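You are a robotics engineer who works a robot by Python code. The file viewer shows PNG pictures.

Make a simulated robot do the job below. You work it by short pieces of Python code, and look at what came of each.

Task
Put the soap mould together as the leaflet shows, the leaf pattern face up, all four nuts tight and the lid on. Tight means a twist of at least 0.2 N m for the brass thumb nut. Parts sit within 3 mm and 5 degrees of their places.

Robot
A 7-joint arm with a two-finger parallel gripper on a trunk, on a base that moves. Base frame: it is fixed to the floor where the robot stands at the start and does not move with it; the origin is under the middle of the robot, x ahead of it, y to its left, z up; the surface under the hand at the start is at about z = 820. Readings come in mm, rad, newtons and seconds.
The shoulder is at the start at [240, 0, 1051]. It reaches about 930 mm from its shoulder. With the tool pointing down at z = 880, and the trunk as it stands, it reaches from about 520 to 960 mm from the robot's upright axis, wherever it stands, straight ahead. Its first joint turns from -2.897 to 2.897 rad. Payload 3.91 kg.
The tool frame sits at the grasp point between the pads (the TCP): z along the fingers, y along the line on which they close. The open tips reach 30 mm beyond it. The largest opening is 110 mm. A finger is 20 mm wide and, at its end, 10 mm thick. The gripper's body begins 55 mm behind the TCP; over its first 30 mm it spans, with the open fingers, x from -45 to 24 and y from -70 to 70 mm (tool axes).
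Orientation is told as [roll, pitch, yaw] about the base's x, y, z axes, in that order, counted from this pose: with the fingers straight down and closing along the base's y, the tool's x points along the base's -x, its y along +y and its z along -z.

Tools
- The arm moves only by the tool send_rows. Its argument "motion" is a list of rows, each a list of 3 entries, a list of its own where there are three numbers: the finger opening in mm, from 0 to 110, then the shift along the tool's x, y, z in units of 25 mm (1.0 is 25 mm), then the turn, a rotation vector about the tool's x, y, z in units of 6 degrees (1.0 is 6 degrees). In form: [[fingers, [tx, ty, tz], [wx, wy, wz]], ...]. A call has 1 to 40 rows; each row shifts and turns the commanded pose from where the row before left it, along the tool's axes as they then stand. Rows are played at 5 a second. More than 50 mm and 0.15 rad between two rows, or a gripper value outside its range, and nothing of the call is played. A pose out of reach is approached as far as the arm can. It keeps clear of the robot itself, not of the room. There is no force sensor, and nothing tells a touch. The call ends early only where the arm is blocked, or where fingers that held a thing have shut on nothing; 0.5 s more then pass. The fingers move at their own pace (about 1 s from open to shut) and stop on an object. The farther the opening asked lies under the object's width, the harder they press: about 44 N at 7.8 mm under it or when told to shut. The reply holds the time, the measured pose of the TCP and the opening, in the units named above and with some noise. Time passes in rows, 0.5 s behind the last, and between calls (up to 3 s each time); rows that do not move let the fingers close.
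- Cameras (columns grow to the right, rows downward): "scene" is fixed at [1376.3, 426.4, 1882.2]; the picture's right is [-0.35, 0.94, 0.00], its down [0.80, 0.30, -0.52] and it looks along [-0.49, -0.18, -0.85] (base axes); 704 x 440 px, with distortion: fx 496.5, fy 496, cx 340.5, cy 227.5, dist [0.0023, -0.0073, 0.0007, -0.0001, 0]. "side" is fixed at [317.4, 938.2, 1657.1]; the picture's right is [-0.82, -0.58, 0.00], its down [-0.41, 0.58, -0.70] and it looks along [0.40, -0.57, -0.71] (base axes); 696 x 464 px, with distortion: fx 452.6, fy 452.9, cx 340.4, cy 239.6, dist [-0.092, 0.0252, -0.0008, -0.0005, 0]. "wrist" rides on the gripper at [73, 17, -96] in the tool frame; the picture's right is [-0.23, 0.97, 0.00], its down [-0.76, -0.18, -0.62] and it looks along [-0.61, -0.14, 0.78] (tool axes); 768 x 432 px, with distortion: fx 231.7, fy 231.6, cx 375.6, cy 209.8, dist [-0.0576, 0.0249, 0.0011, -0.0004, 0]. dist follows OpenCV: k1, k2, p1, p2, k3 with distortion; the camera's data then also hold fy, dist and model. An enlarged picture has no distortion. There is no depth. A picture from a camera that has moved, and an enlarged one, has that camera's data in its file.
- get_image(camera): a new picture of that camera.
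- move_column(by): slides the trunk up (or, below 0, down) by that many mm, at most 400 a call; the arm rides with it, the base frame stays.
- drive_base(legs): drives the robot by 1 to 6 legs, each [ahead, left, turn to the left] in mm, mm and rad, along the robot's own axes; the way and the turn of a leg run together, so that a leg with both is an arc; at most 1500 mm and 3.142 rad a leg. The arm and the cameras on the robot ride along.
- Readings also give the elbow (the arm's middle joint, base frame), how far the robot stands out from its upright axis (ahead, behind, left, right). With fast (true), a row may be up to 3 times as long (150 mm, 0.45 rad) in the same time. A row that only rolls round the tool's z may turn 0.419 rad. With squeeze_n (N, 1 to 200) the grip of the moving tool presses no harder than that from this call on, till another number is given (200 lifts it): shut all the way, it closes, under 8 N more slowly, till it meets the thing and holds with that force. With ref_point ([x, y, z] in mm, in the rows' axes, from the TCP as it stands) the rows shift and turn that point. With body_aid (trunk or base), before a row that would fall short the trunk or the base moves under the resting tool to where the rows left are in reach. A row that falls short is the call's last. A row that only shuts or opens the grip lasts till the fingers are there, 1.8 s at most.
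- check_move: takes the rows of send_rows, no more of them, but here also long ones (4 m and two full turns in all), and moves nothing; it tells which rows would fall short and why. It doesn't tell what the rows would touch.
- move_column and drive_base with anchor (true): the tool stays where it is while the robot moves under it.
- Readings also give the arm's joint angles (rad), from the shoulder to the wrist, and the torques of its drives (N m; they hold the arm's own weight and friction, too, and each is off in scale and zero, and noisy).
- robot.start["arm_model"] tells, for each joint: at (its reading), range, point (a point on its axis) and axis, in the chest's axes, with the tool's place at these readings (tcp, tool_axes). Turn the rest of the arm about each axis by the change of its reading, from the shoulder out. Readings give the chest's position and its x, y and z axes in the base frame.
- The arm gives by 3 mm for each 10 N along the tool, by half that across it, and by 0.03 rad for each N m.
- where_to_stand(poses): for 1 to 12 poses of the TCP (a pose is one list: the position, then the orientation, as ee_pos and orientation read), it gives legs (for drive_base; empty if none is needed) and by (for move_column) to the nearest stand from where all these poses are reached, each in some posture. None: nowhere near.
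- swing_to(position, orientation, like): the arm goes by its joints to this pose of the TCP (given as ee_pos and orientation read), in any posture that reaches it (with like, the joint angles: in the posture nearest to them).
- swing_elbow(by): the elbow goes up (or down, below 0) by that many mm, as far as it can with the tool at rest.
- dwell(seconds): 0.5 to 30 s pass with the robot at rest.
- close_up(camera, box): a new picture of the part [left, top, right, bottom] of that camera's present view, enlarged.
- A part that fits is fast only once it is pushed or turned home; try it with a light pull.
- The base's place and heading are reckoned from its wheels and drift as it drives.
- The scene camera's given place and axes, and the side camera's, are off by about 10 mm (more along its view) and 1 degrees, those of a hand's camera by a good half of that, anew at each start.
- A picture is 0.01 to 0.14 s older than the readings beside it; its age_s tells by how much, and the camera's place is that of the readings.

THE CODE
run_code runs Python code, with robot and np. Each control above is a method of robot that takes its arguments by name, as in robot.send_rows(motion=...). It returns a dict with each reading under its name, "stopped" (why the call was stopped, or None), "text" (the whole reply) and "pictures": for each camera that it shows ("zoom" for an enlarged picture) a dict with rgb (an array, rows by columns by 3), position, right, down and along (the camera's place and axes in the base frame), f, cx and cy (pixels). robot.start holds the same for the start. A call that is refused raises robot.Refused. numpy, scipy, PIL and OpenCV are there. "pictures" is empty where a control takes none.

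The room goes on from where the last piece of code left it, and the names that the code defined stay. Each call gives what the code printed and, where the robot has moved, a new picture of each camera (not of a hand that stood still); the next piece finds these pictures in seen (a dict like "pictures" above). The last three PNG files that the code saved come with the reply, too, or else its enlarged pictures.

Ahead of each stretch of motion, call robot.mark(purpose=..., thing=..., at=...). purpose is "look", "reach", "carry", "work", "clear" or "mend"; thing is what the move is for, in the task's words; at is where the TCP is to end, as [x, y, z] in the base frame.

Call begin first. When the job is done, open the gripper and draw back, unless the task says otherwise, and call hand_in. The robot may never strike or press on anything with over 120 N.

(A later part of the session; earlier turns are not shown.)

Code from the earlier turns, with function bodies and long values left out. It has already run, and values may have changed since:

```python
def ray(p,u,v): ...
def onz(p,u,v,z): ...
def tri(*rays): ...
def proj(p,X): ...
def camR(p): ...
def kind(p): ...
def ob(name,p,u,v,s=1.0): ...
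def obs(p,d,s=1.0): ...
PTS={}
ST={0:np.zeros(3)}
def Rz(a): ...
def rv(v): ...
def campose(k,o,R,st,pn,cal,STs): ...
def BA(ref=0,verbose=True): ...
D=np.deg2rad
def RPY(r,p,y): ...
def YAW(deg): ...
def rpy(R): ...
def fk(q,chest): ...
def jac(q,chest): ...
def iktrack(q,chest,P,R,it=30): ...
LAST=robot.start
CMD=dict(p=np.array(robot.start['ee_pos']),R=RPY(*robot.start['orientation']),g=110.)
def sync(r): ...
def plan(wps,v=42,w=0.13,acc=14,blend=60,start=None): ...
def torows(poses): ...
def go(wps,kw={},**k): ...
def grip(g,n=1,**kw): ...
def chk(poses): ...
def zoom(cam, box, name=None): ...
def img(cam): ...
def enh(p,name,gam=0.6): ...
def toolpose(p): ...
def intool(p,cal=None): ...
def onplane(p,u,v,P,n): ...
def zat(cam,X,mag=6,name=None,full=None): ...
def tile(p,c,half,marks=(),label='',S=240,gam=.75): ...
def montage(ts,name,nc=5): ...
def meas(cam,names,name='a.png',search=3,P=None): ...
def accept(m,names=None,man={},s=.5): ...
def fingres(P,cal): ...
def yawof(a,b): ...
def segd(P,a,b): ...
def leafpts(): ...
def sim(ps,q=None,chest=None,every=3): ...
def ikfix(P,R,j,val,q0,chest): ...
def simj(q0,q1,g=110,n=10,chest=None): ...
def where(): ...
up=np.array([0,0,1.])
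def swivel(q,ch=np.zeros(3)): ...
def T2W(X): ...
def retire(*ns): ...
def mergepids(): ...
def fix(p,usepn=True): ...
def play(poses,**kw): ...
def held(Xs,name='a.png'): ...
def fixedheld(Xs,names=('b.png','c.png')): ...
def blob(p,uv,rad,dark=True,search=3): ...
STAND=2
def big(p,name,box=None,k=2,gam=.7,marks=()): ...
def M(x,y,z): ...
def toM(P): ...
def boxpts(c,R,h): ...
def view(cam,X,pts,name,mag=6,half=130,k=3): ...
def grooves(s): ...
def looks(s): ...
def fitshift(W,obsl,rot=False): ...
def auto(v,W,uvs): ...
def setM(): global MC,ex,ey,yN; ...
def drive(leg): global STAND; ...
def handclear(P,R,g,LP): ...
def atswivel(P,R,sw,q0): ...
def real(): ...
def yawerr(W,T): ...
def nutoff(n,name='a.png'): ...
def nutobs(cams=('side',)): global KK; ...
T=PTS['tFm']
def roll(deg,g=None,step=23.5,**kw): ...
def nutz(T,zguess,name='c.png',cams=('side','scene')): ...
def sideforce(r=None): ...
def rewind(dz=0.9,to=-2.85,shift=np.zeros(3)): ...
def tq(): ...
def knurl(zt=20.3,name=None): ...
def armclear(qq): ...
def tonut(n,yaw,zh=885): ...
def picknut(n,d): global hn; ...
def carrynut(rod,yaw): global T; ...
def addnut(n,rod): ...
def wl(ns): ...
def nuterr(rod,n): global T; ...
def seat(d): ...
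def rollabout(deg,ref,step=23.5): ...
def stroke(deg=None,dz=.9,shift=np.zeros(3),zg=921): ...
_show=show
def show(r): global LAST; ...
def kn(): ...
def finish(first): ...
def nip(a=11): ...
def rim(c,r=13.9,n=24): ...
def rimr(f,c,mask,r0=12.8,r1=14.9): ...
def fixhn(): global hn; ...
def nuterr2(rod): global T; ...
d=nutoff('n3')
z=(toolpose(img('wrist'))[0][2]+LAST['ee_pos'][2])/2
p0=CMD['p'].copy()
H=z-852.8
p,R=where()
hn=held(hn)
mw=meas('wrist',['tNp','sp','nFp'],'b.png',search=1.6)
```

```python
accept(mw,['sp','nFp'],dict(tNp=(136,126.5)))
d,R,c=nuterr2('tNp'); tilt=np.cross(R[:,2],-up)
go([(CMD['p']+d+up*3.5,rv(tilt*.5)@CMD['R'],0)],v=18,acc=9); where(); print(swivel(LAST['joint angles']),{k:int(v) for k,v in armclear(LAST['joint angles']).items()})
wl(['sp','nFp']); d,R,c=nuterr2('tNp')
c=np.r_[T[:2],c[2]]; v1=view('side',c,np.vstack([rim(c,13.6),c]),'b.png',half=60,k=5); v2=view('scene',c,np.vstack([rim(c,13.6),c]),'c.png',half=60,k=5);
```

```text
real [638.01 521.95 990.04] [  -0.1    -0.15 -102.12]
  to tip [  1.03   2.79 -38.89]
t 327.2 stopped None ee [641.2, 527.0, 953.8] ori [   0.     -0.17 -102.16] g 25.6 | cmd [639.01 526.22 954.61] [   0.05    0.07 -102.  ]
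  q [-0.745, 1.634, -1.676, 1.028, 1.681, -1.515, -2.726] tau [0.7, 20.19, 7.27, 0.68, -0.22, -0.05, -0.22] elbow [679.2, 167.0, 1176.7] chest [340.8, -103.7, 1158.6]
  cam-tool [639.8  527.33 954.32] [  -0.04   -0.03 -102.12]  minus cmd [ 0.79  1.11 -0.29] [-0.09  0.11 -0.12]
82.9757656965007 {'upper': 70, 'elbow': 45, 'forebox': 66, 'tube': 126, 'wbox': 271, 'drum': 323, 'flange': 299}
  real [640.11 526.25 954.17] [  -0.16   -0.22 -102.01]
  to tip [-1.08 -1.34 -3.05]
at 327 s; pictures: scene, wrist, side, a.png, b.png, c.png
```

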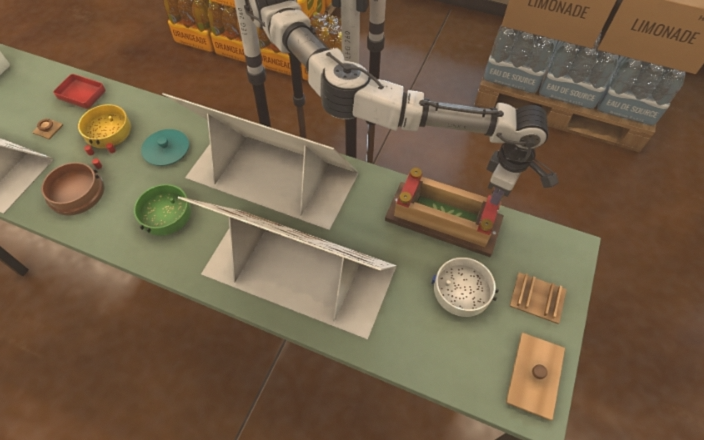

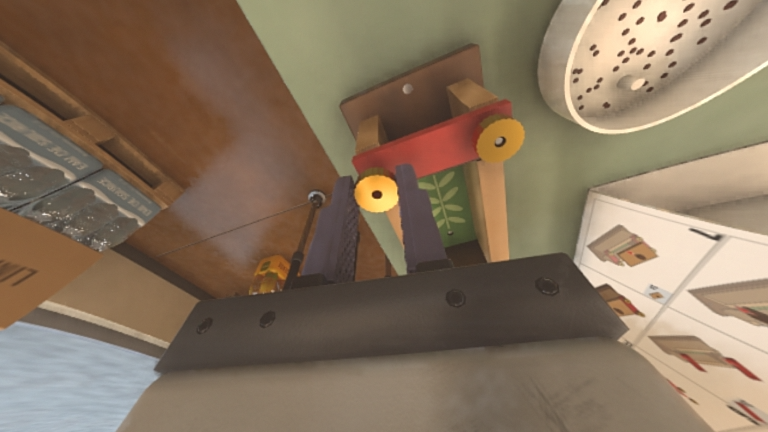

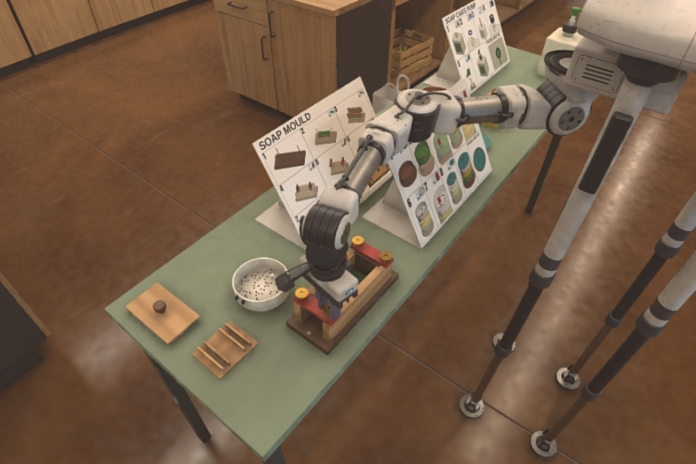

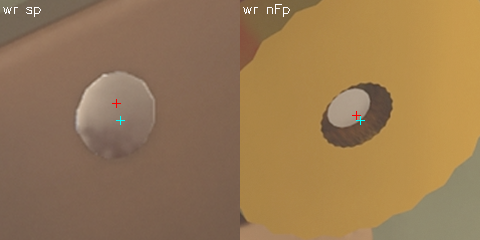

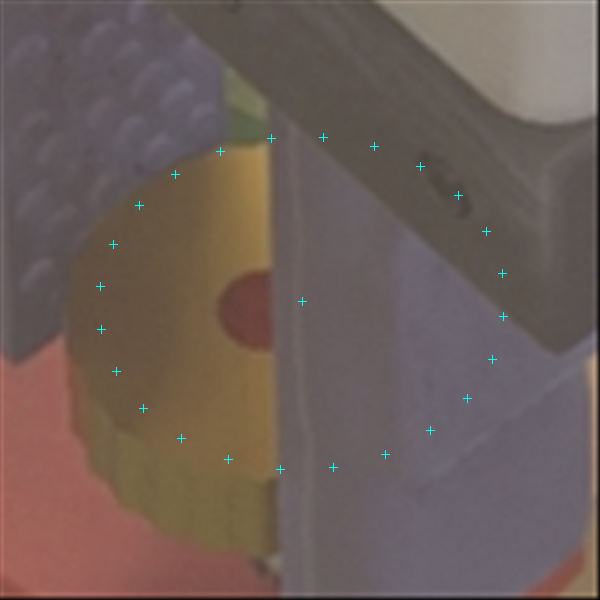

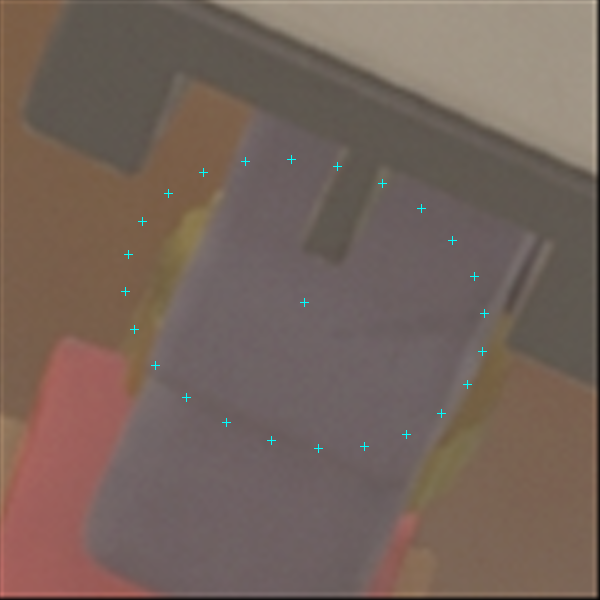

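```python
print(onz(v1,267,310,c[2])-T)
play([(CMD['p']+[-1.1,-1.6,-1.0],CMD['R'],0)]); where()
wl(['sp','nFp']); d,R,c=nuterr2('tNp')
c=np.r_[T[:2],c[2]]; v1=view('side',c,np.vstack([rim(c,13.6),c]),'b.png',half=60,k=5); v2=view('scene',c,np.vstack([rim(c,13.6),c]),'c.png',half=60,k=5);
```

```text
[ 1.47  1.93 17.05]
t 327.7 stopped None ee [638.7, 525.3, 954.2] ori [   0.     -0.17 -102.16] g 25.6 | cmd [637.91 524.62 953.61] [   0.05    0.07 -102.  ]
  q [-0.74, 1.632, -1.676, 1.044, 1.679, -1.513, -2.719] tau [0.59, 20.57, 7.33, 0.43, -0.22, -0.1, -0.23] elbow [682.2, 169.5, 1174.9] chest [340.8, -103.8, 1158.6]
  cam-tool [638.51 525.19 953.2 ] [  -0.01   -0.18 -102.12]  minus cmd [ 0.59  0.57 -0.42] [-0.23  0.12 -0.12]
  real [638.5  525.02 953.15] [  -0.04   -0.21 -102.09]
  to tip [ 0.46 -0.07 -2.03]
at 328 s; pictures: scene, wrist, side, a.png, b.png, c.png
```

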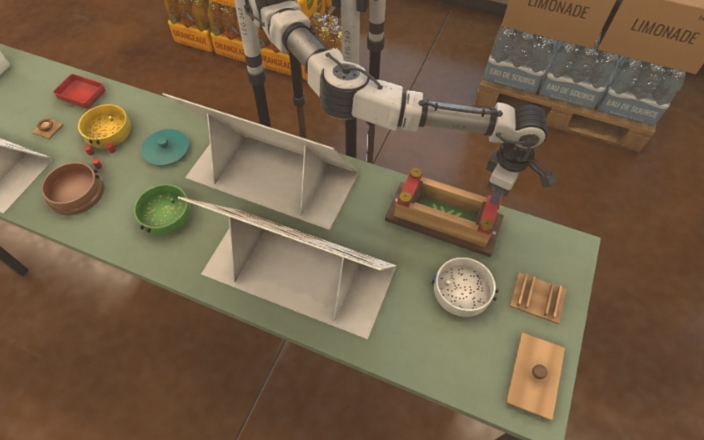

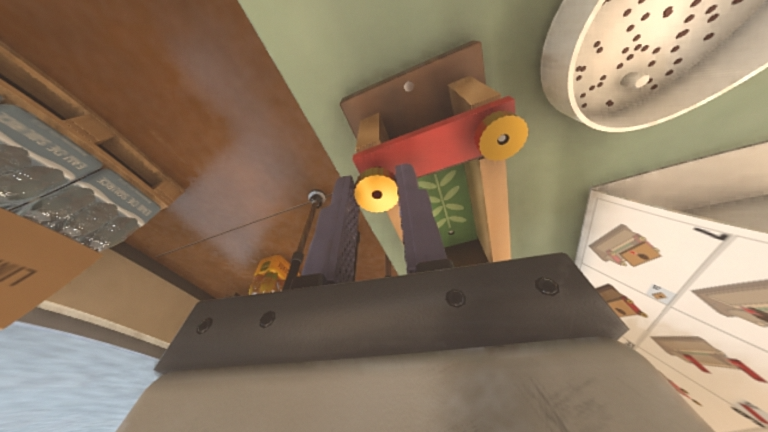

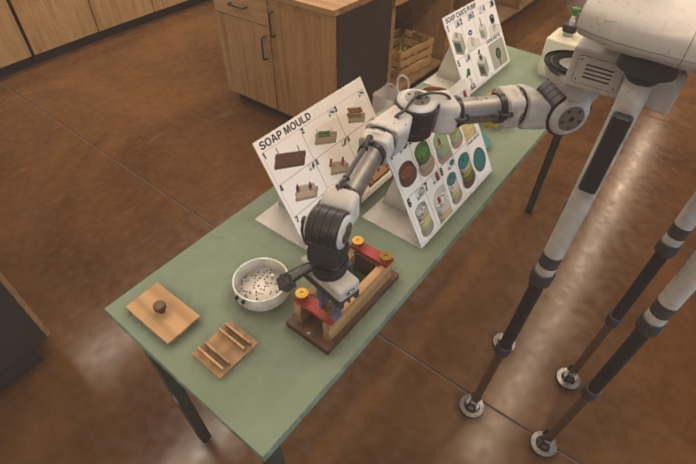

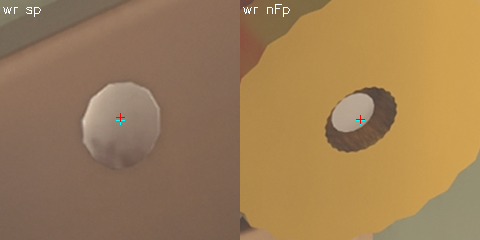

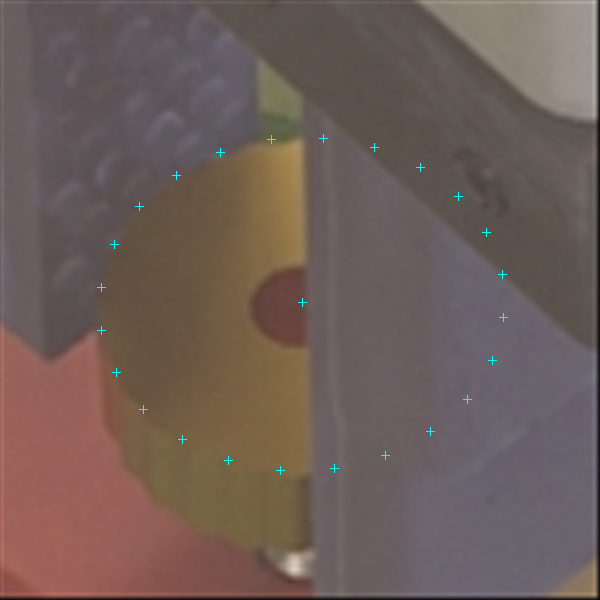

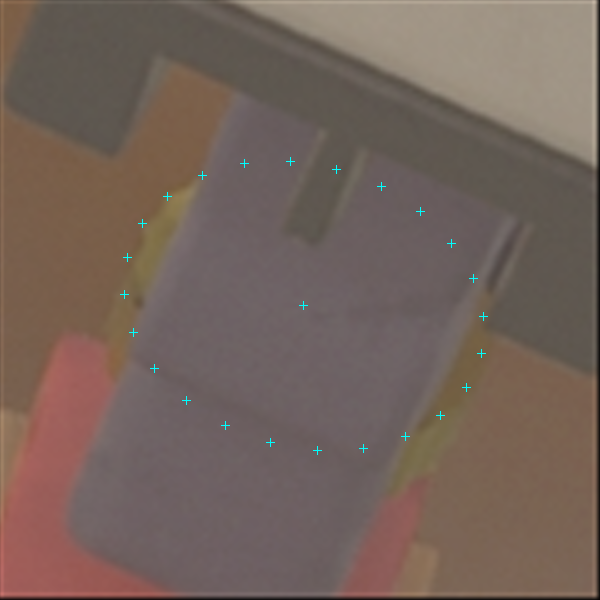

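```python
d[:2]=[.15,-.3]
seat(d); z=(toolpose(img('wrist'))[0][2]+LAST['ee_pos'][2])/2; hn=held(hn); fixhn(); print('nut top',z-hn[0][2])
assert z-hn[0][2]<925.2
robot.mark(purpose="work",thing="brass thumb nut",at=[float(T[0]),float(T[1]),939.])
rollabout(320,[hn[0][0],hn[0][1],0]); nutz(T,922.5); F=sideforce(); print({k:int(v) for k,v in armclear(LAST['joint angles']).items()}); hn=held(hn);
```

```text
t 329.3 stopped None ee [640.8, 525.5, 942.6] ori [  -0.11    0.23 -102.1 ] g 25.6 | cmd [638.04 524.37 942.08] [   0.05    0.07 -102.  ]
  q [-0.737, 1.634, -1.705, 1.049, 1.693, -1.484, -2.716] tau [-0.14, 19.42, 6.39, 0.69, 0.28, -0.58, -0.29] elbow [683.5, 166.0, 1169.4] chest [342.2, -104.4, 1156.7]
  cam-tool [637.82 523.69 942.9 ] [  -0.05    0.14 -102.06]  minus cmd [-0.22 -0.67  0.82] [ 0.09  0.09 -0.06]
  nut top []
  hand pushes [-1.46 -2.13]
h0 [-1.28  0.03 19.7 ]
h0 [-1.28  0.02 19.7 ]
  in hand [-1.33  0.01 19.76]
nut top 922.9893208070973
t 332.4 stopped None ee [639.6, 525.3, 942.9] ori [  0.06   0.06 -61.99] g 25.6 | cmd [637.14 524.23 942.08] [  0.09   0.02 -62.  ]
  q [-0.773, 1.772, -1.96, 1.056, 1.946, -1.342, 2.834] tau [0.72, 19.65, 5.22, -0.75, 0.19, -1.05, -0.22] elbow [669.4, 171.1, 1216.8] chest [341.7, -103.2, 1158.1]
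  nut top [('side', np.float64(922.31))]
  hand pushes [-0.79 -4.03]
{'upper': 114, 'elbow': 95, 'forebox': 102, 'tube': 148, 'wbox': 270, 'drum': 318, 'flange': 294}
h0 [-2.04  0.23 19.76]
at 332 s; pictures: scene, wrist, side, c.png, a.png
```

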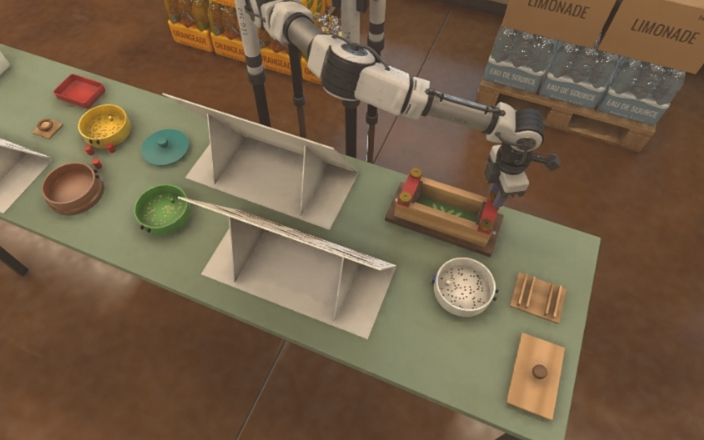

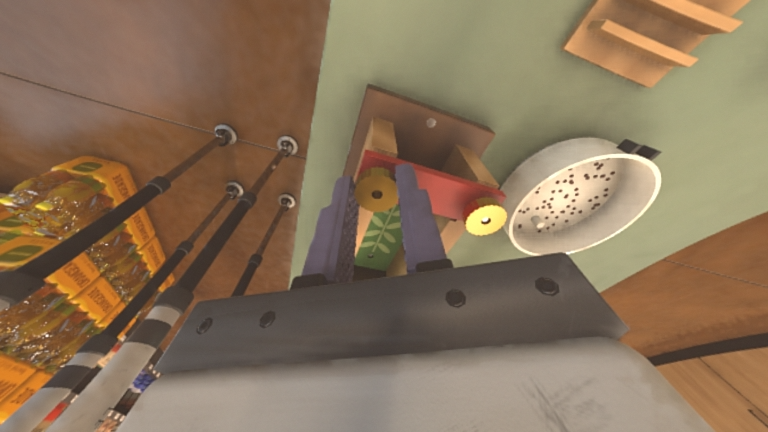

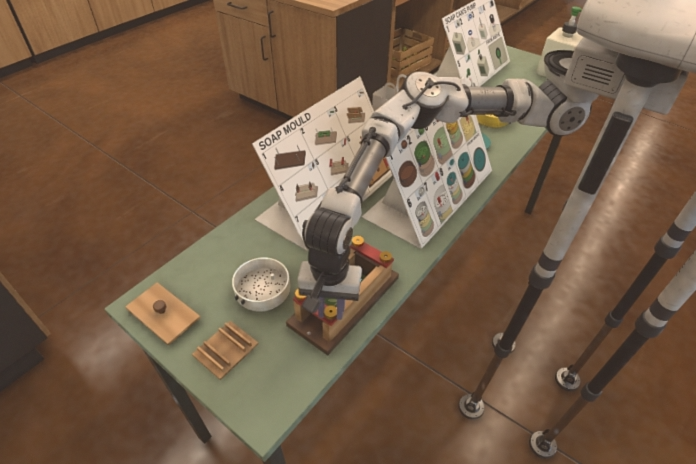

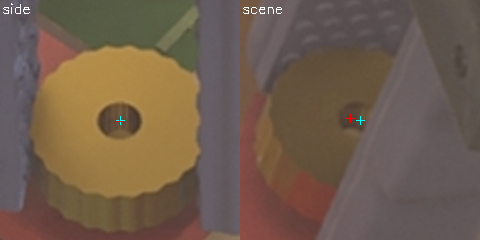

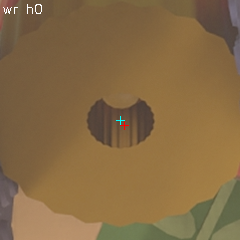

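```python
VERB=False
o,F=stroke(shift=CMD['R']@[-1.35,0,0]-F*.2,dz=1.1,zg=921.5)
o,F=stroke(shift=-F*.08,zg=920.7)
o,F=stroke(shift=-F*.08,zg=919.8)
rewind(.3,to=-2.81,shift=-F*.08); grip(0); ok=finish(172); nutz(T,919.4); sideforce()
if ok and tq()<.3:
    for i in range(3):
        t,sl=nip(6)
        if t>.3: break
_show(LAST);
```

```text
arm clear 40
  nut top [('side', np.float64(921.38))]
  hand pushes [-0.44  0.53]
  torque 0.01
  arm clear 41
  nut top [('side', np.float64(920.48))]
  hand pushes [ 0.37 -2.22]
  torque 0.01
  arm clear 38
  nut top [('side', np.float64(919.62))]
  hand pushes [ 0.36 -0.16]
  torque -0.02
turned 172 torque 0.18 slip mod 15 -0.2 (3.42, 0.107)
  nut top [('side', np.float64(919.27))]
  hand pushes [-0.28  0.47]
nip 6 torque 0.39 slip 0.2
t 366.9 stopped None ee [638.5, 523.8, 938.3] ori [ 0.06 -0.17 83.88] g 25.5 | cmd [637.91 523.99 938.88] [-0.06 -0.07 83.26]
  q [-0.74, 1.669, -1.782, 1.058, 1.761, -1.435, 0.316] tau [0.11, 18.66, 6.28, -0.75, 0.14, -0.38, 0.12] elbow [680.1, 166.6, 1188.1] chest [341.4, -103.7, 1159.0]
at 367 s; pictures: scene, wrist, side, c.png, a.png
```

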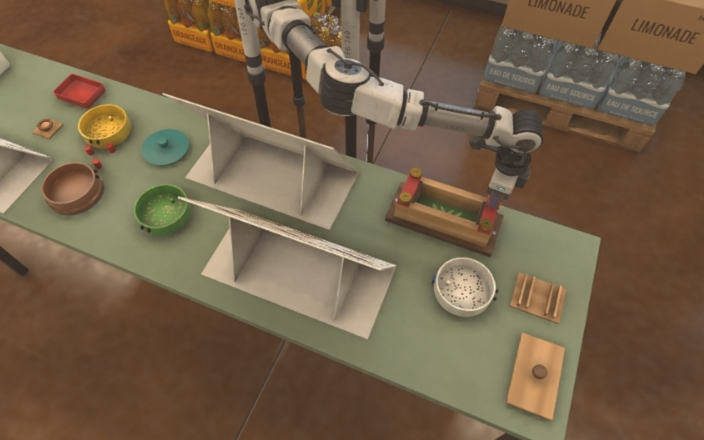

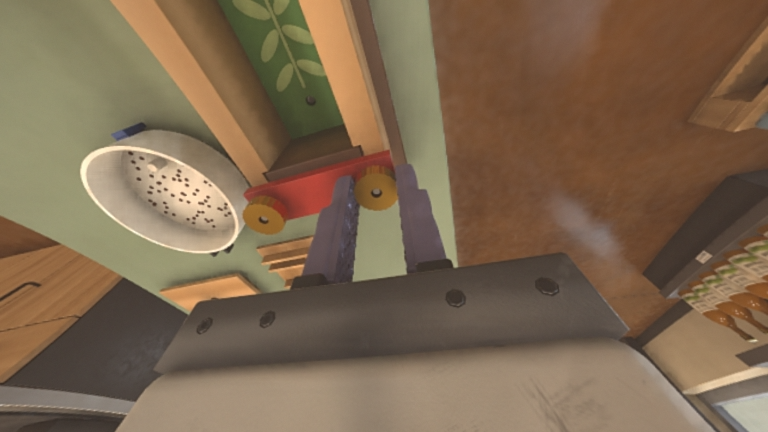

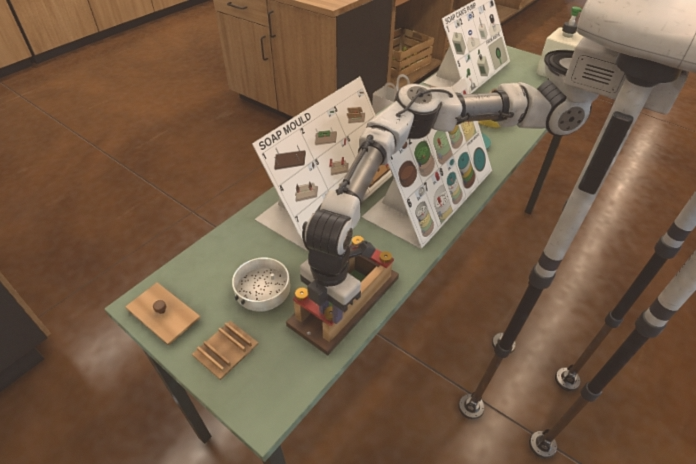

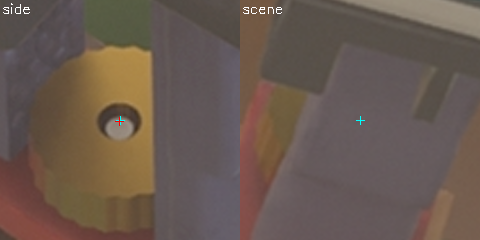

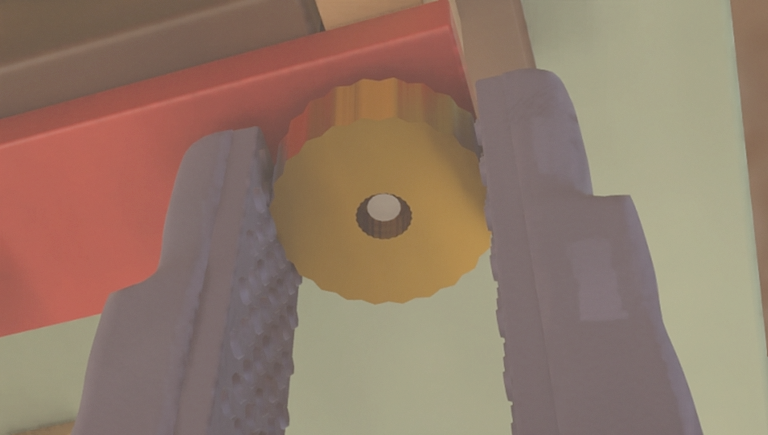

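```python
VERB=True
C=fix(img('scene')); print('pallet',onz(C,478,107,0),onz(C,645,148,0))
Lc=np.array([PTS[k] for k in ('l1','l2','l3','l4')]); print(Lc)
lS=view('side',Lc.mean(0)+up*5,[],'a.png',half=250,k=2); lC=view('scene',Lc.mean(0)+up*5,[],'b.png',mag=4.5,half=220,k=2)
```

```text
pallet [-611.99  430.21    0.  ] [-607.81 1249.31    0.  ]
[[ 907.1   654.4   834.21]
 [ 910.03  743.79  834.3 ]
 [1062.8   739.79  834.33]
 [1062.45  648.97  834.23]]
at 367 s; pictures: a.png, b.png
```

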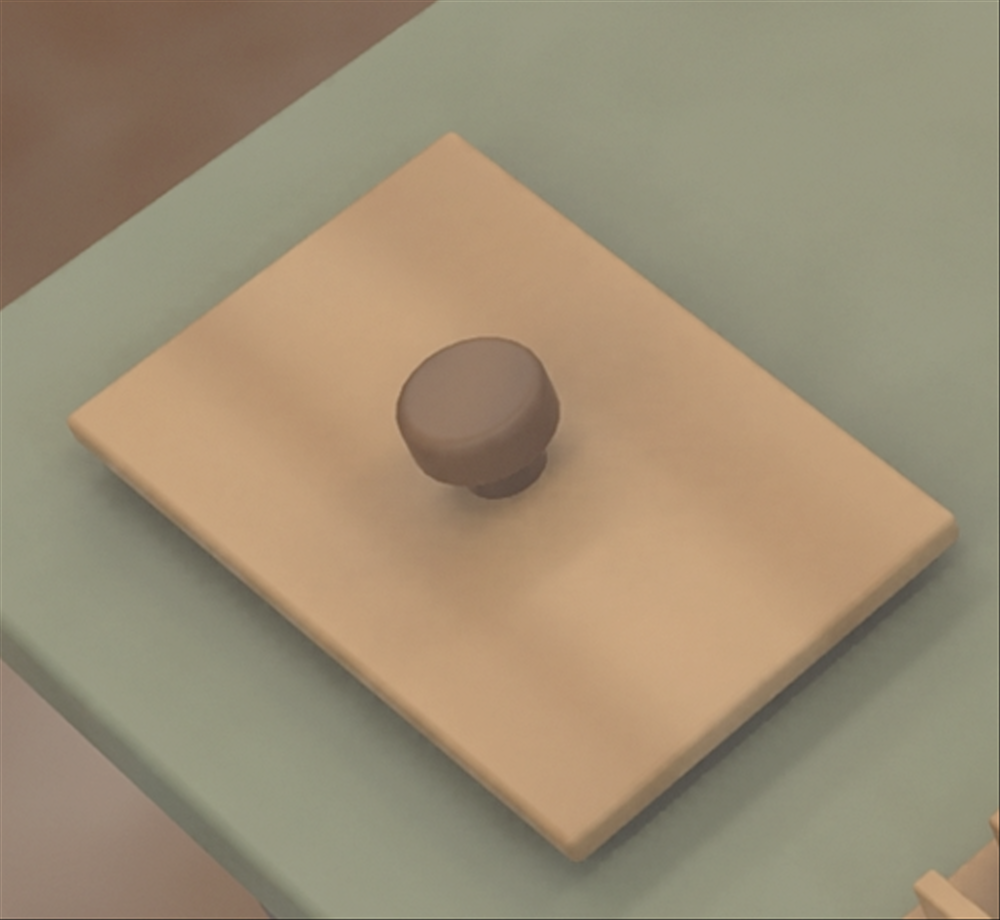

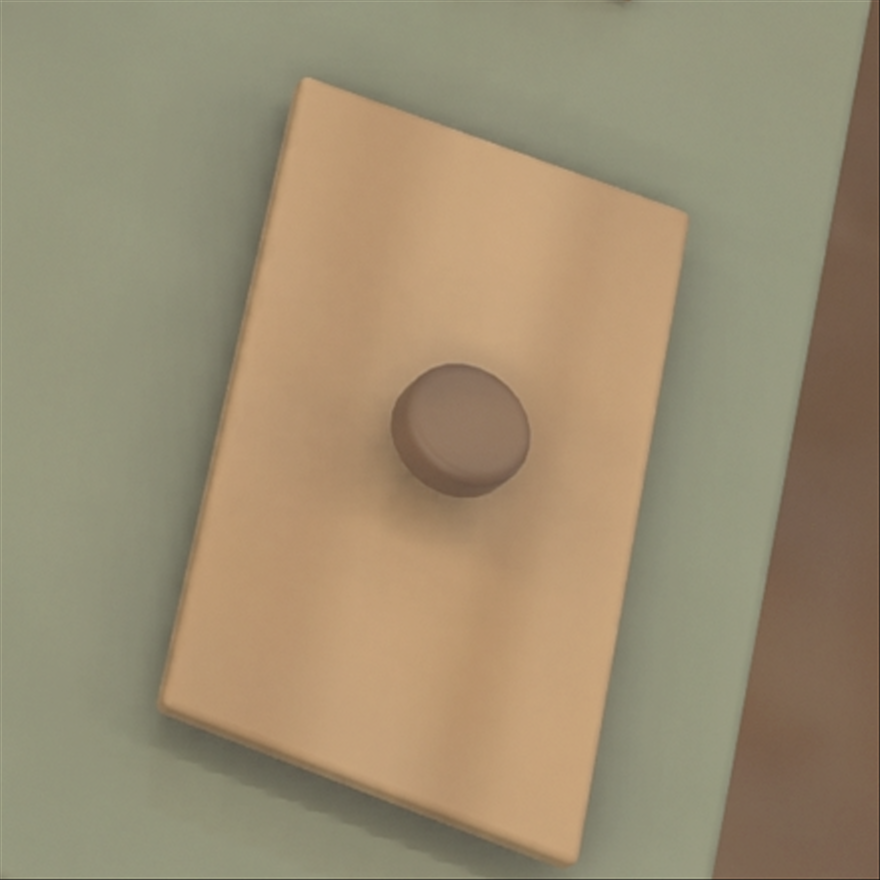

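```python
import inspect
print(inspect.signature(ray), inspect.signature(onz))
K,res=tri(ray(lS,(471,390)),ray(lC,(466,421))) if len(inspect.signature(ray).parameters)==2 else tri(ray(lS,471,390),ray(lC,466,421))
print(K,res)
Lc=np.mean([PTS[k] for k in ('l1','l2','l3','l4')],0); print(Lc)
a=view('side',Lc+up*15,[],'a.png',half=70,k=6)
b=view('scene',Lc+up*15,[],'b.png',half=70,k=6)
from PIL import Image
Image.fromarray(img('side')['rgb']).resize((1392,928)).save('c.png')
```

```text
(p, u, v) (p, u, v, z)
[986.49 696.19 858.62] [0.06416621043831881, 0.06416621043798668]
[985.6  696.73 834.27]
at 367 s; pictures: a.png, b.png, c.png
```

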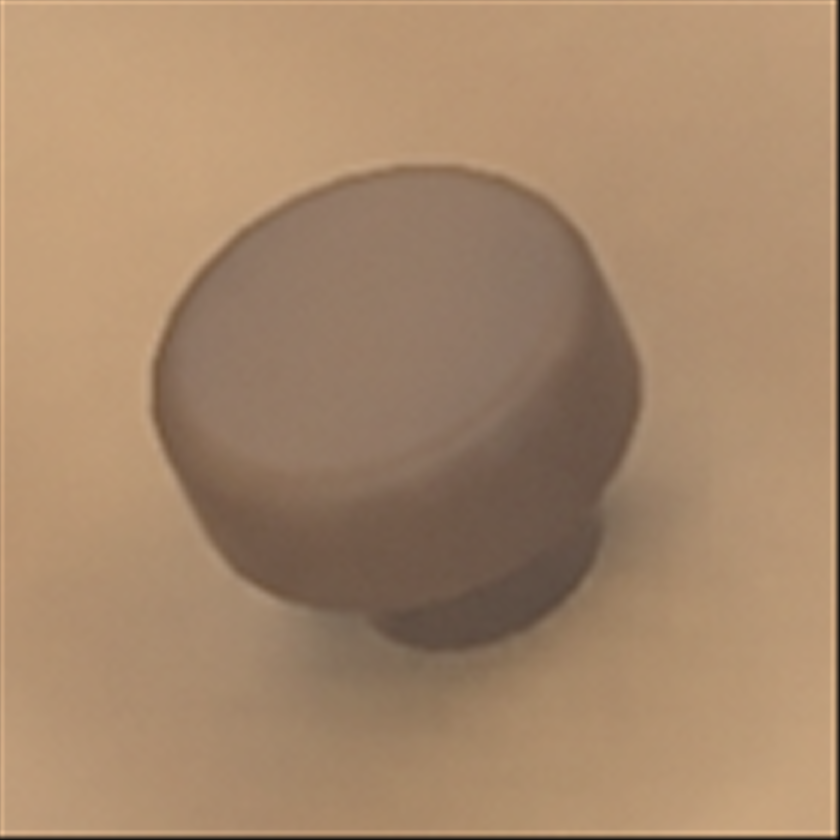

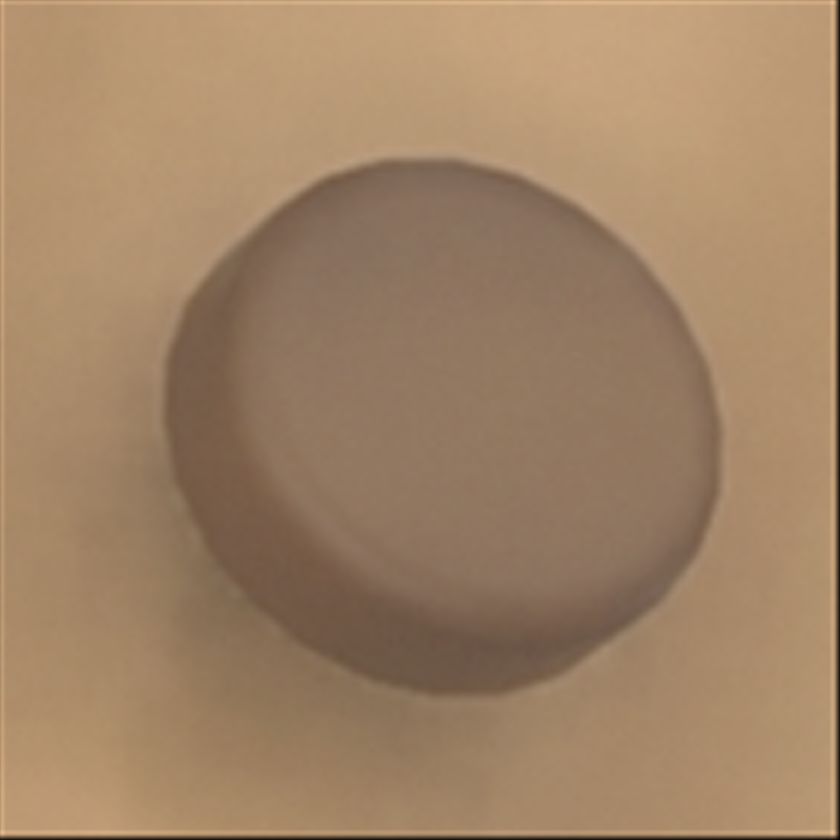

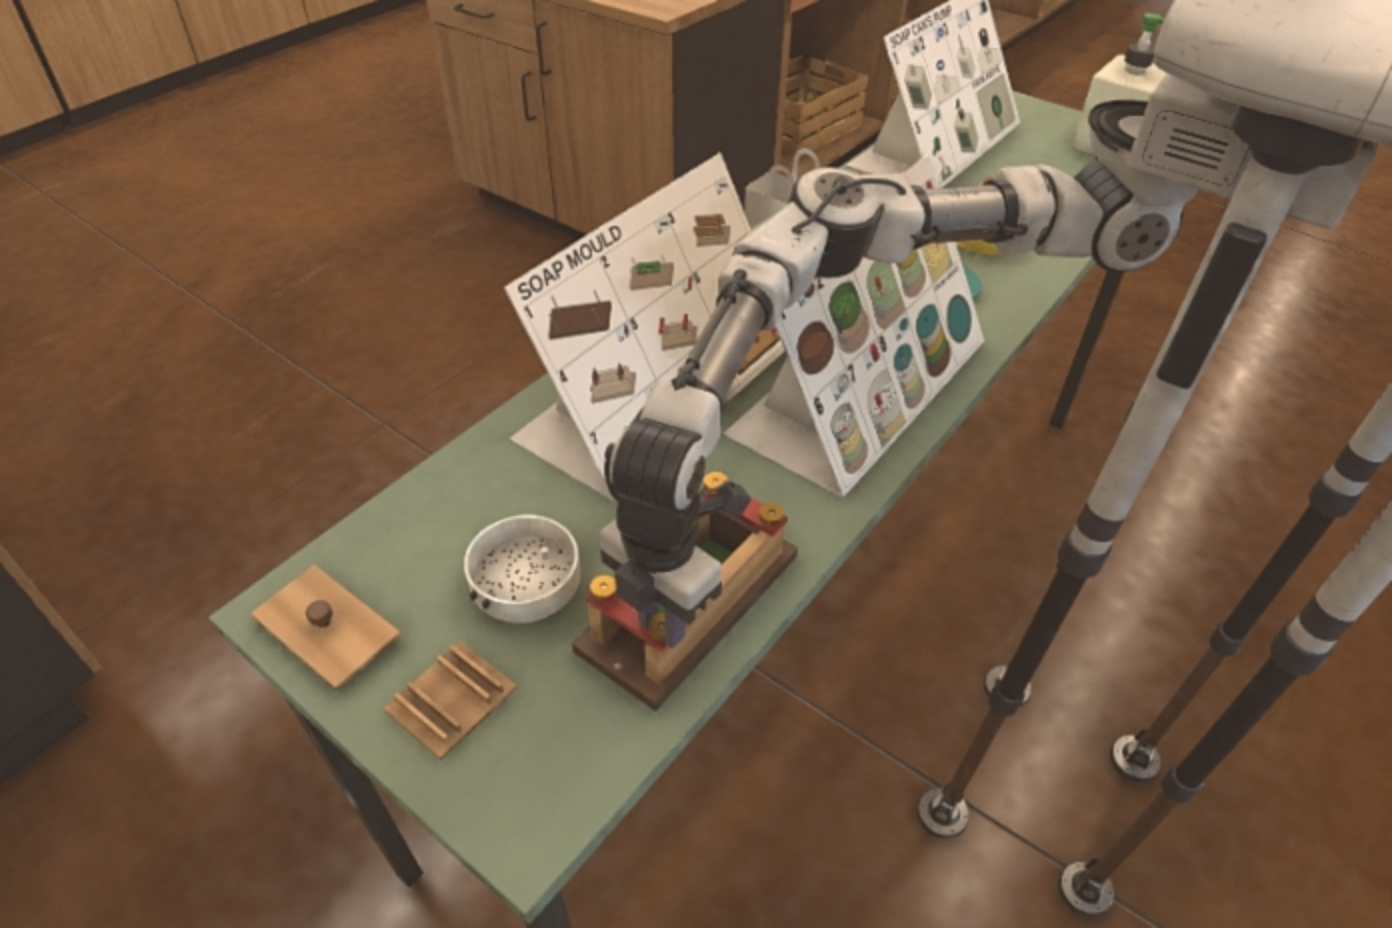

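```python
KN=K.copy()
tgt=np.array([690,520,1070.])
robot.mark(purpose='clear',thing='brass thumb nut',at=[float(x) for x in tgt])
grip(38)
ps=plan([(CMD['p']+up*55,None,None),(tgt,YAW(88.3),46)],blend=40)
print(chk(ps))
play(ps)
print(LAST['text'])
```

```text
t 367.9 stopped None ee [639.7, 522.9, 937.8] ori [ 0.11 -0.06 83.25] g 37.7 | cmd [637.91 523.99 938.88] [-0.06 -0.07 83.26]
  q [-0.74, 1.667, -1.782, 1.058, 1.761, -1.435, 0.326] tau [0.26, 20.47, 7.04, -0.38, -0.08, -0.18, -0.23] elbow [680.1, 166.6, 1188.1] chest [341.5, -103.6, 1158.9]
every row is in reach
t 370.2 stopped None ee [690.7, 517.8, 1070.3] ori [ 0.23 -0.4  88.46] g 46.4 | cmd [ 690.  520. 1070.] [ 0.   0.  88.3]
  q [-0.728, 1.829, -1.705, 0.897, 1.859, -1.625, 0.079] tau [0.22, 20.56, 6.07, -0.79, -0.09, -0.18, -0.26] elbow [677.8, 153.9, 1242.7] chest [341.1, -104.4, 1157.7]
t: 370.2
ee_pos: [690.7, 517.8, 1070.3]
orientation: [0.004, -0.007, 1.544]
gripper_width: 46.4
joint angles: [-0.728, 1.829, -1.705, 0.897, 1.859, -1.625, 0.079]
joint torques: [0.22, 20.56, 6.07, -0.79, -0.09, -0.18, -0.26]
elbow: [677.8, 153.9, 1242.7]
joints allow a turn about the tool's z of: [2.967, -2.967]
trunk travel left (down, up): [-672.0, 10.0]
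robot x, y, heading: [201.1, -104.2, 0.005]
stands out: [563.0, 340.0, 665.0, 340.0]
chest position: [341.1, -104.4, 1157.7]
chest axes: [[1.0, 0.0064, 0.0], [-0.0064, 1.0, 0.0], [0.0, 0.0, 1.0]]
at 370 s; pictures: scene, wrist, side
```

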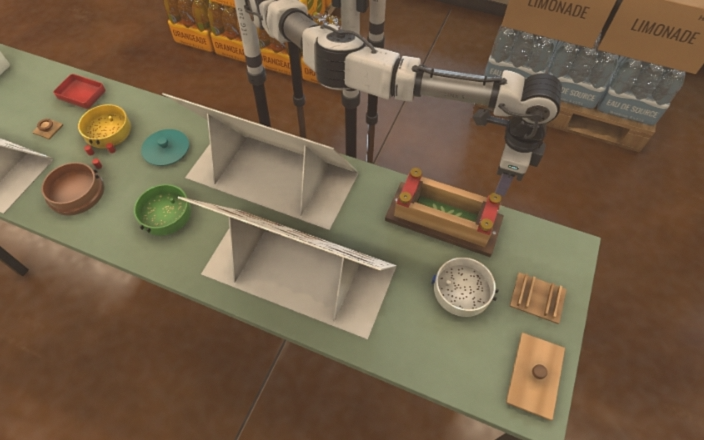

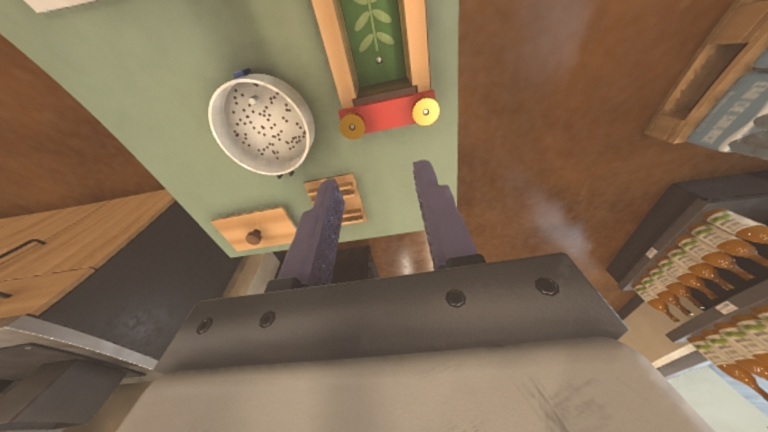

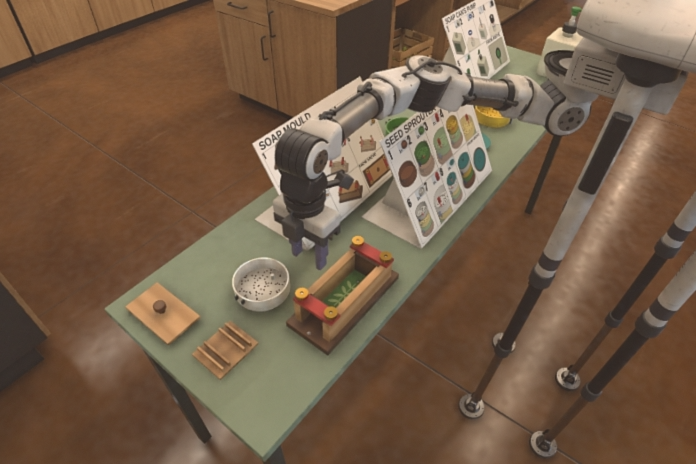

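```python
LP=leafpts()
q=np.array(LAST['joint angles']); ch0=np.array(LAST['chest position'])
for t in np.linspace(0,1,31):
    ch=ch0+t*np.array([-61,594,0]); q,e=iktrack(q,ch,CMD['p'],CMD['R'])
    if round(t*30)%3==0: print(round(t,2),q,'%.3f'%e,fk(q,ch)[2][3].round(),'sw',swivel(q),round(min(armclear(q).values())))
qend=q.copy(); chend=ch.copy()
s0=(CMD['p'],CMD['R'],CMD['g'])
ps=plan([([986.5,696.2,1000],None,None),([986.5,696.2,868],None,None)])
q2=sim(ps,qend,chend)
ps=plan([([986.5,696.2,1000],None,None),(M(0,0,1000),YAW(-3.3),None),(M(0,0,939),None,None)],start=ps[-1])
q3=sim(ps,q2,chend)
a=view('side',M(0,0,890),[],'a.png',mag=3.5,half=230,k=2)
b=view('scene',M(0,0,890),[],'b.png',mag=3.5,half=230,k=2)
c=view('side',[880,150,900],[],'c.png',mag=3.5,half=330,k=2)
```

```text
0.0 [-0.75  1.83 -1.71  0.87  1.85 -1.63  0.07] 0.000 [ 672.  160. 1244.] sw 76.57938035224521 116
0.1 [-0.53  1.87 -1.67  1.22  1.88 -1.58  0.19] 0.000 [ 715.  160. 1260.] sw 75.54970265557309 118
0.2 [-0.34  1.9  -1.63  1.47  1.9  -1.55  0.26] 0.000 [ 739.  162. 1272.] sw 74.7486100594878 123
0.3 [-0.16  1.92 -1.59  1.68  1.92 -1.52  0.29] 0.000 [ 751.  164. 1281.] sw 74.21808960503695 129
0.4 [ 0.01  1.94 -1.54  1.86  1.93 -1.5   0.3 ] 0.000 [ 753.  164. 1288.] sw 74.04496162333133 134
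0.5 [ 0.19  1.94 -1.48  2.01  1.94 -1.49  0.28] 0.000 [ 746.  163. 1290.] sw 74.34537043261273 138
0.6 [ 0.38  1.93 -1.43  2.14  1.95 -1.5   0.23] 0.000 [ 729.  161. 1289.] sw 75.24901920949614 142
0.7 [ 0.57  1.91 -1.37  2.24  1.95 -1.51  0.15] 0.000 [ 701.  159. 1283.] sw 76.86663822593178 146
0.8 [ 0.76  1.87 -1.32  2.32  1.96 -1.54  0.04] 0.000 [ 663.  159. 1272.] sw 79.23722913821219 150
0.9 [ 0.96  1.82 -1.28  2.37  1.95 -1.59 -0.09] 0.000 [ 614.  167. 1257.] sw 82.26598456644767 156
1.0 [ 1.14  1.77 -1.26  2.38  1.93 -1.64 -0.25] 0.000 [ 558.  185. 1239.] sw 85.68965253143685 178
0 [ 697.  524. 1068.] [ 1.12  1.77 -1.27  2.36  1.92 -1.63 -0.25] err 0.000 elb [ 565.  189. 1239.] clear up 190 fore 192 wr 306 hand 251
3 [ 781.  574. 1048.] [ 0.87  1.77 -1.42  2.09  1.82 -1.6  -0.29] err 0.000 elb [ 634.  244. 1235.] clear up 150 fore 155 wr 272 hand 231
6 [ 886.  637. 1024.] [ 0.57  1.74 -1.54  1.68  1.74 -1.58 -0.42] err 0.000 elb [ 698.  328. 1219.] clear up 160 fore 165 wr 268 hand 212
9 [981. 693. 975.] [ 0.27  1.65 -1.63  1.2   1.67 -1.55 -0.62] err 0.000 elb [ 735.  427. 1186.] clear up 222 fore 213 wr 301 hand 243
12 [986. 696. 876.] [ 0.24  1.52 -1.72  1.13  1.59 -1.42 -0.64] err 0.000 elb [ 738.  439. 1135.] clear up 206 fore 192 wr 304 hand 247
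13 [986. 696. 868.] [ 0.23  1.51 -1.72  1.13  1.58 -1.41 -0.64] err 0.000 elb [ 737.  440. 1131.] clear up 204 fore 190 wr 304 hand 247
0 [986. 696. 876.] [ 0.24  1.52 -1.72  1.13  1.59 -1.42 -0.64] err 0.000 elb [ 738.  439. 1135.] clear up 206 fore 192 wr 304 hand 247
3 [983. 693. 976.] [ 0.27  1.65 -1.63  1.19  1.67 -1.55 -0.61] err 0.000 elb [ 736.  429. 1186.] clear up 224 fore 213 wr 301 hand 244
6 [ 911.  631. 1000.] [ 0.55  1.72 -1.59  1.6   1.72 -1.54 -0.1 ] err 0.000 elb [ 703.  335. 1209.] clear up 158 fore 163 wr 251 hand 213
9 [ 835.  565. 1000.] [ 0.82  1.75 -1.57  1.95  1.74 -1.51  0.36] err 0.000 elb [ 648.  256. 1222.] clear up 138 fore 143 wr 219 hand 167
12 [ 759.  499. 1000.] [ 1.1   1.78 -1.54  2.23  1.76 -1.47  0.73] err 0.000 elb [ 571.  192. 1235.] clear up 183 fore 171 wr 218 hand 156
15 [683. 434. 999.] [ 1.43  1.8  -1.49  2.45  1.78 -1.44  1.02] err 0.000 elb [ 464.  148. 1244.] clear up 275 fore 207 wr 229 hand 184
18 [672. 425. 939.] [ 1.45  1.75 -1.68  2.48  1.59 -1.37  1.08] err 0.000 elb [ 459.  141. 1216.] clear up 265 fore 187 wr 213 hand 171
at 370 s; pictures: a.png, b.png, c.png
```

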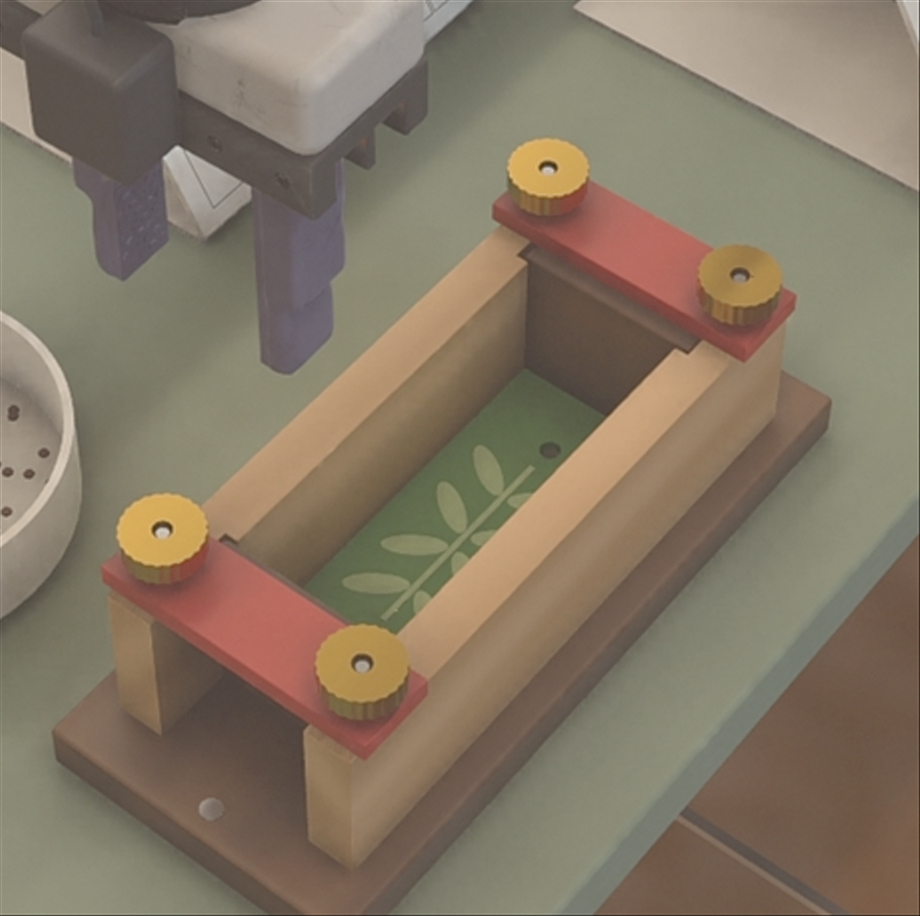

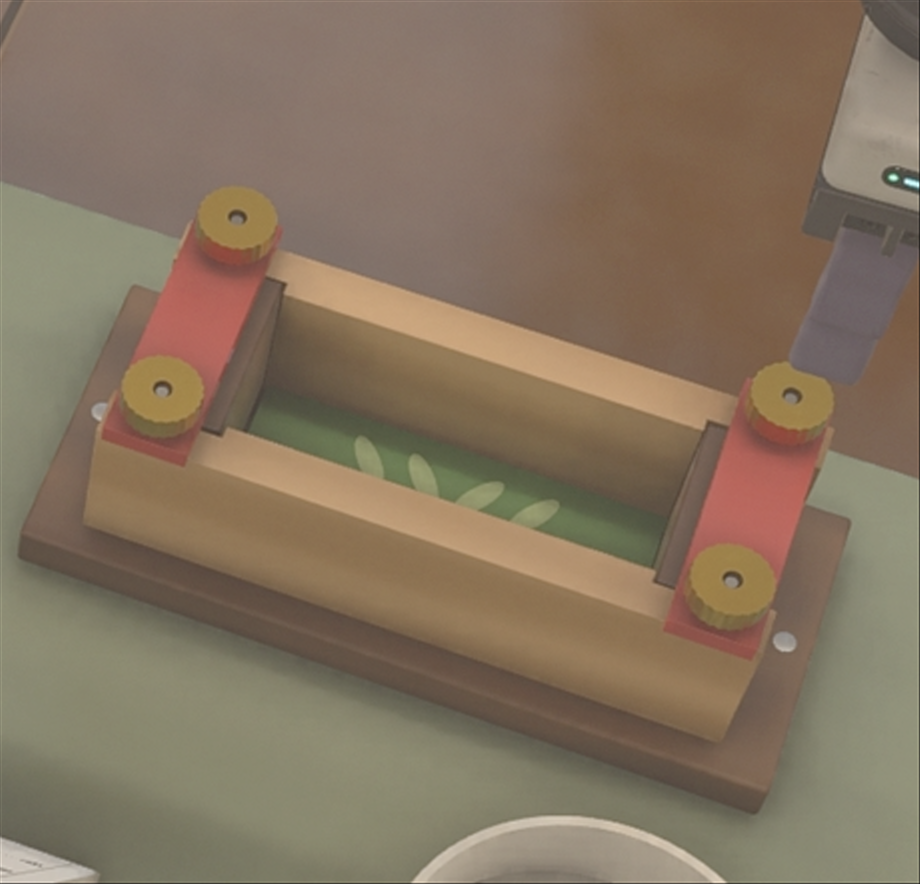

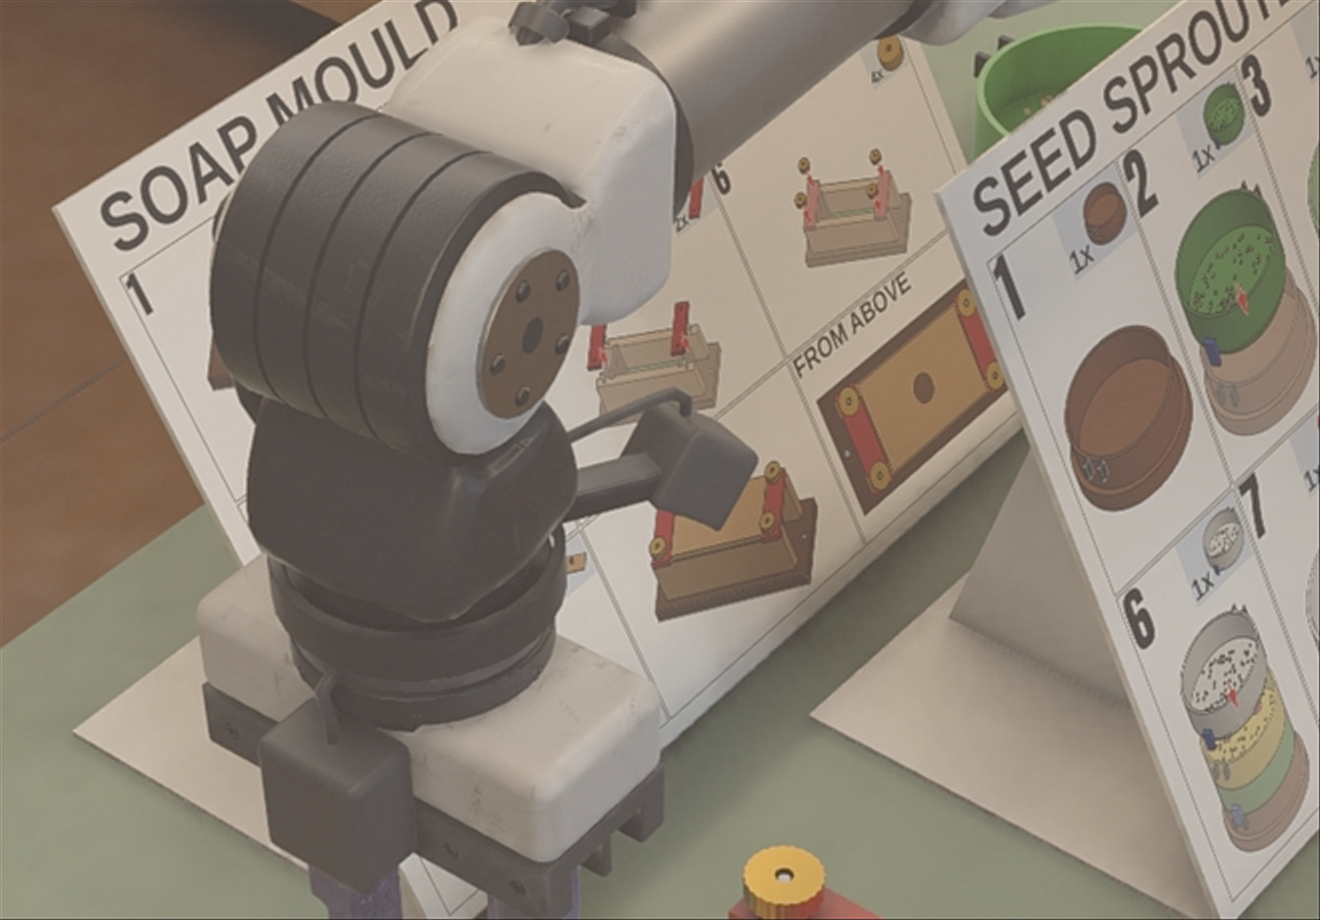

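```python
mS,mC=a,b
robot.mark(purpose='reach',thing='lid',at=[986.5,696.2,868.0])
r=robot.drive_base(legs=[[-58,594,0]],anchor=True); show(r); print(r['text'])
STAND+=1; ST[STAND]=np.zeros(3)
where()
```

```text
t 382.7 stopped None ee [689.7, 530.1, 1070.3] ori [ 0.23 -0.17 89.04] g 46.4 | cmd [ 690.  520. 1070.] [ 0.   0.  88.3]
  q [1.152, 1.77, -1.26, 2.374, 1.937, -1.632, -0.274] tau [0.18, 11.26, 6.43, -1.54, -0.14, -0.19, -0.24] elbow [557.6, 196.7, 1242.2] chest [277.0, 498.0, 1157.7]
t: 382.7
ee_pos: [689.7, 530.1, 1070.3]
orientation: [0.004, -0.003, 1.554]
gripper_width: 46.4
joint angles: [1.152, 1.77, -1.26, 2.374, 1.937, -1.632, -0.274]
joint torques: [0.18, 11.26, 6.43, -1.54, -0.14, -0.19, -0.24]
elbow: [557.6, 196.7, 1242.2]
trunk travel left (down, up): [-673.0, 10.0]
robot x, y, heading: [138.5, 495.4, 0.016]
stands out: [609.0, 340.0, 340.0, 370.0]
chest position: [277.0, 498.0, 1157.7]
chest axes: [[0.9999, 0.0173, 0.0], [-0.0173, 0.9999, -0.0004], [0.0, 0.0004, 1.0]]
  cam-tool [ 689.35  530.53 1070.69] [ 0.21 -0.14 89.17]  minus cmd [-0.65 10.53  0.69] [0.15 0.2  0.87]
at 383 s; pictures: scene, wrist, side
```

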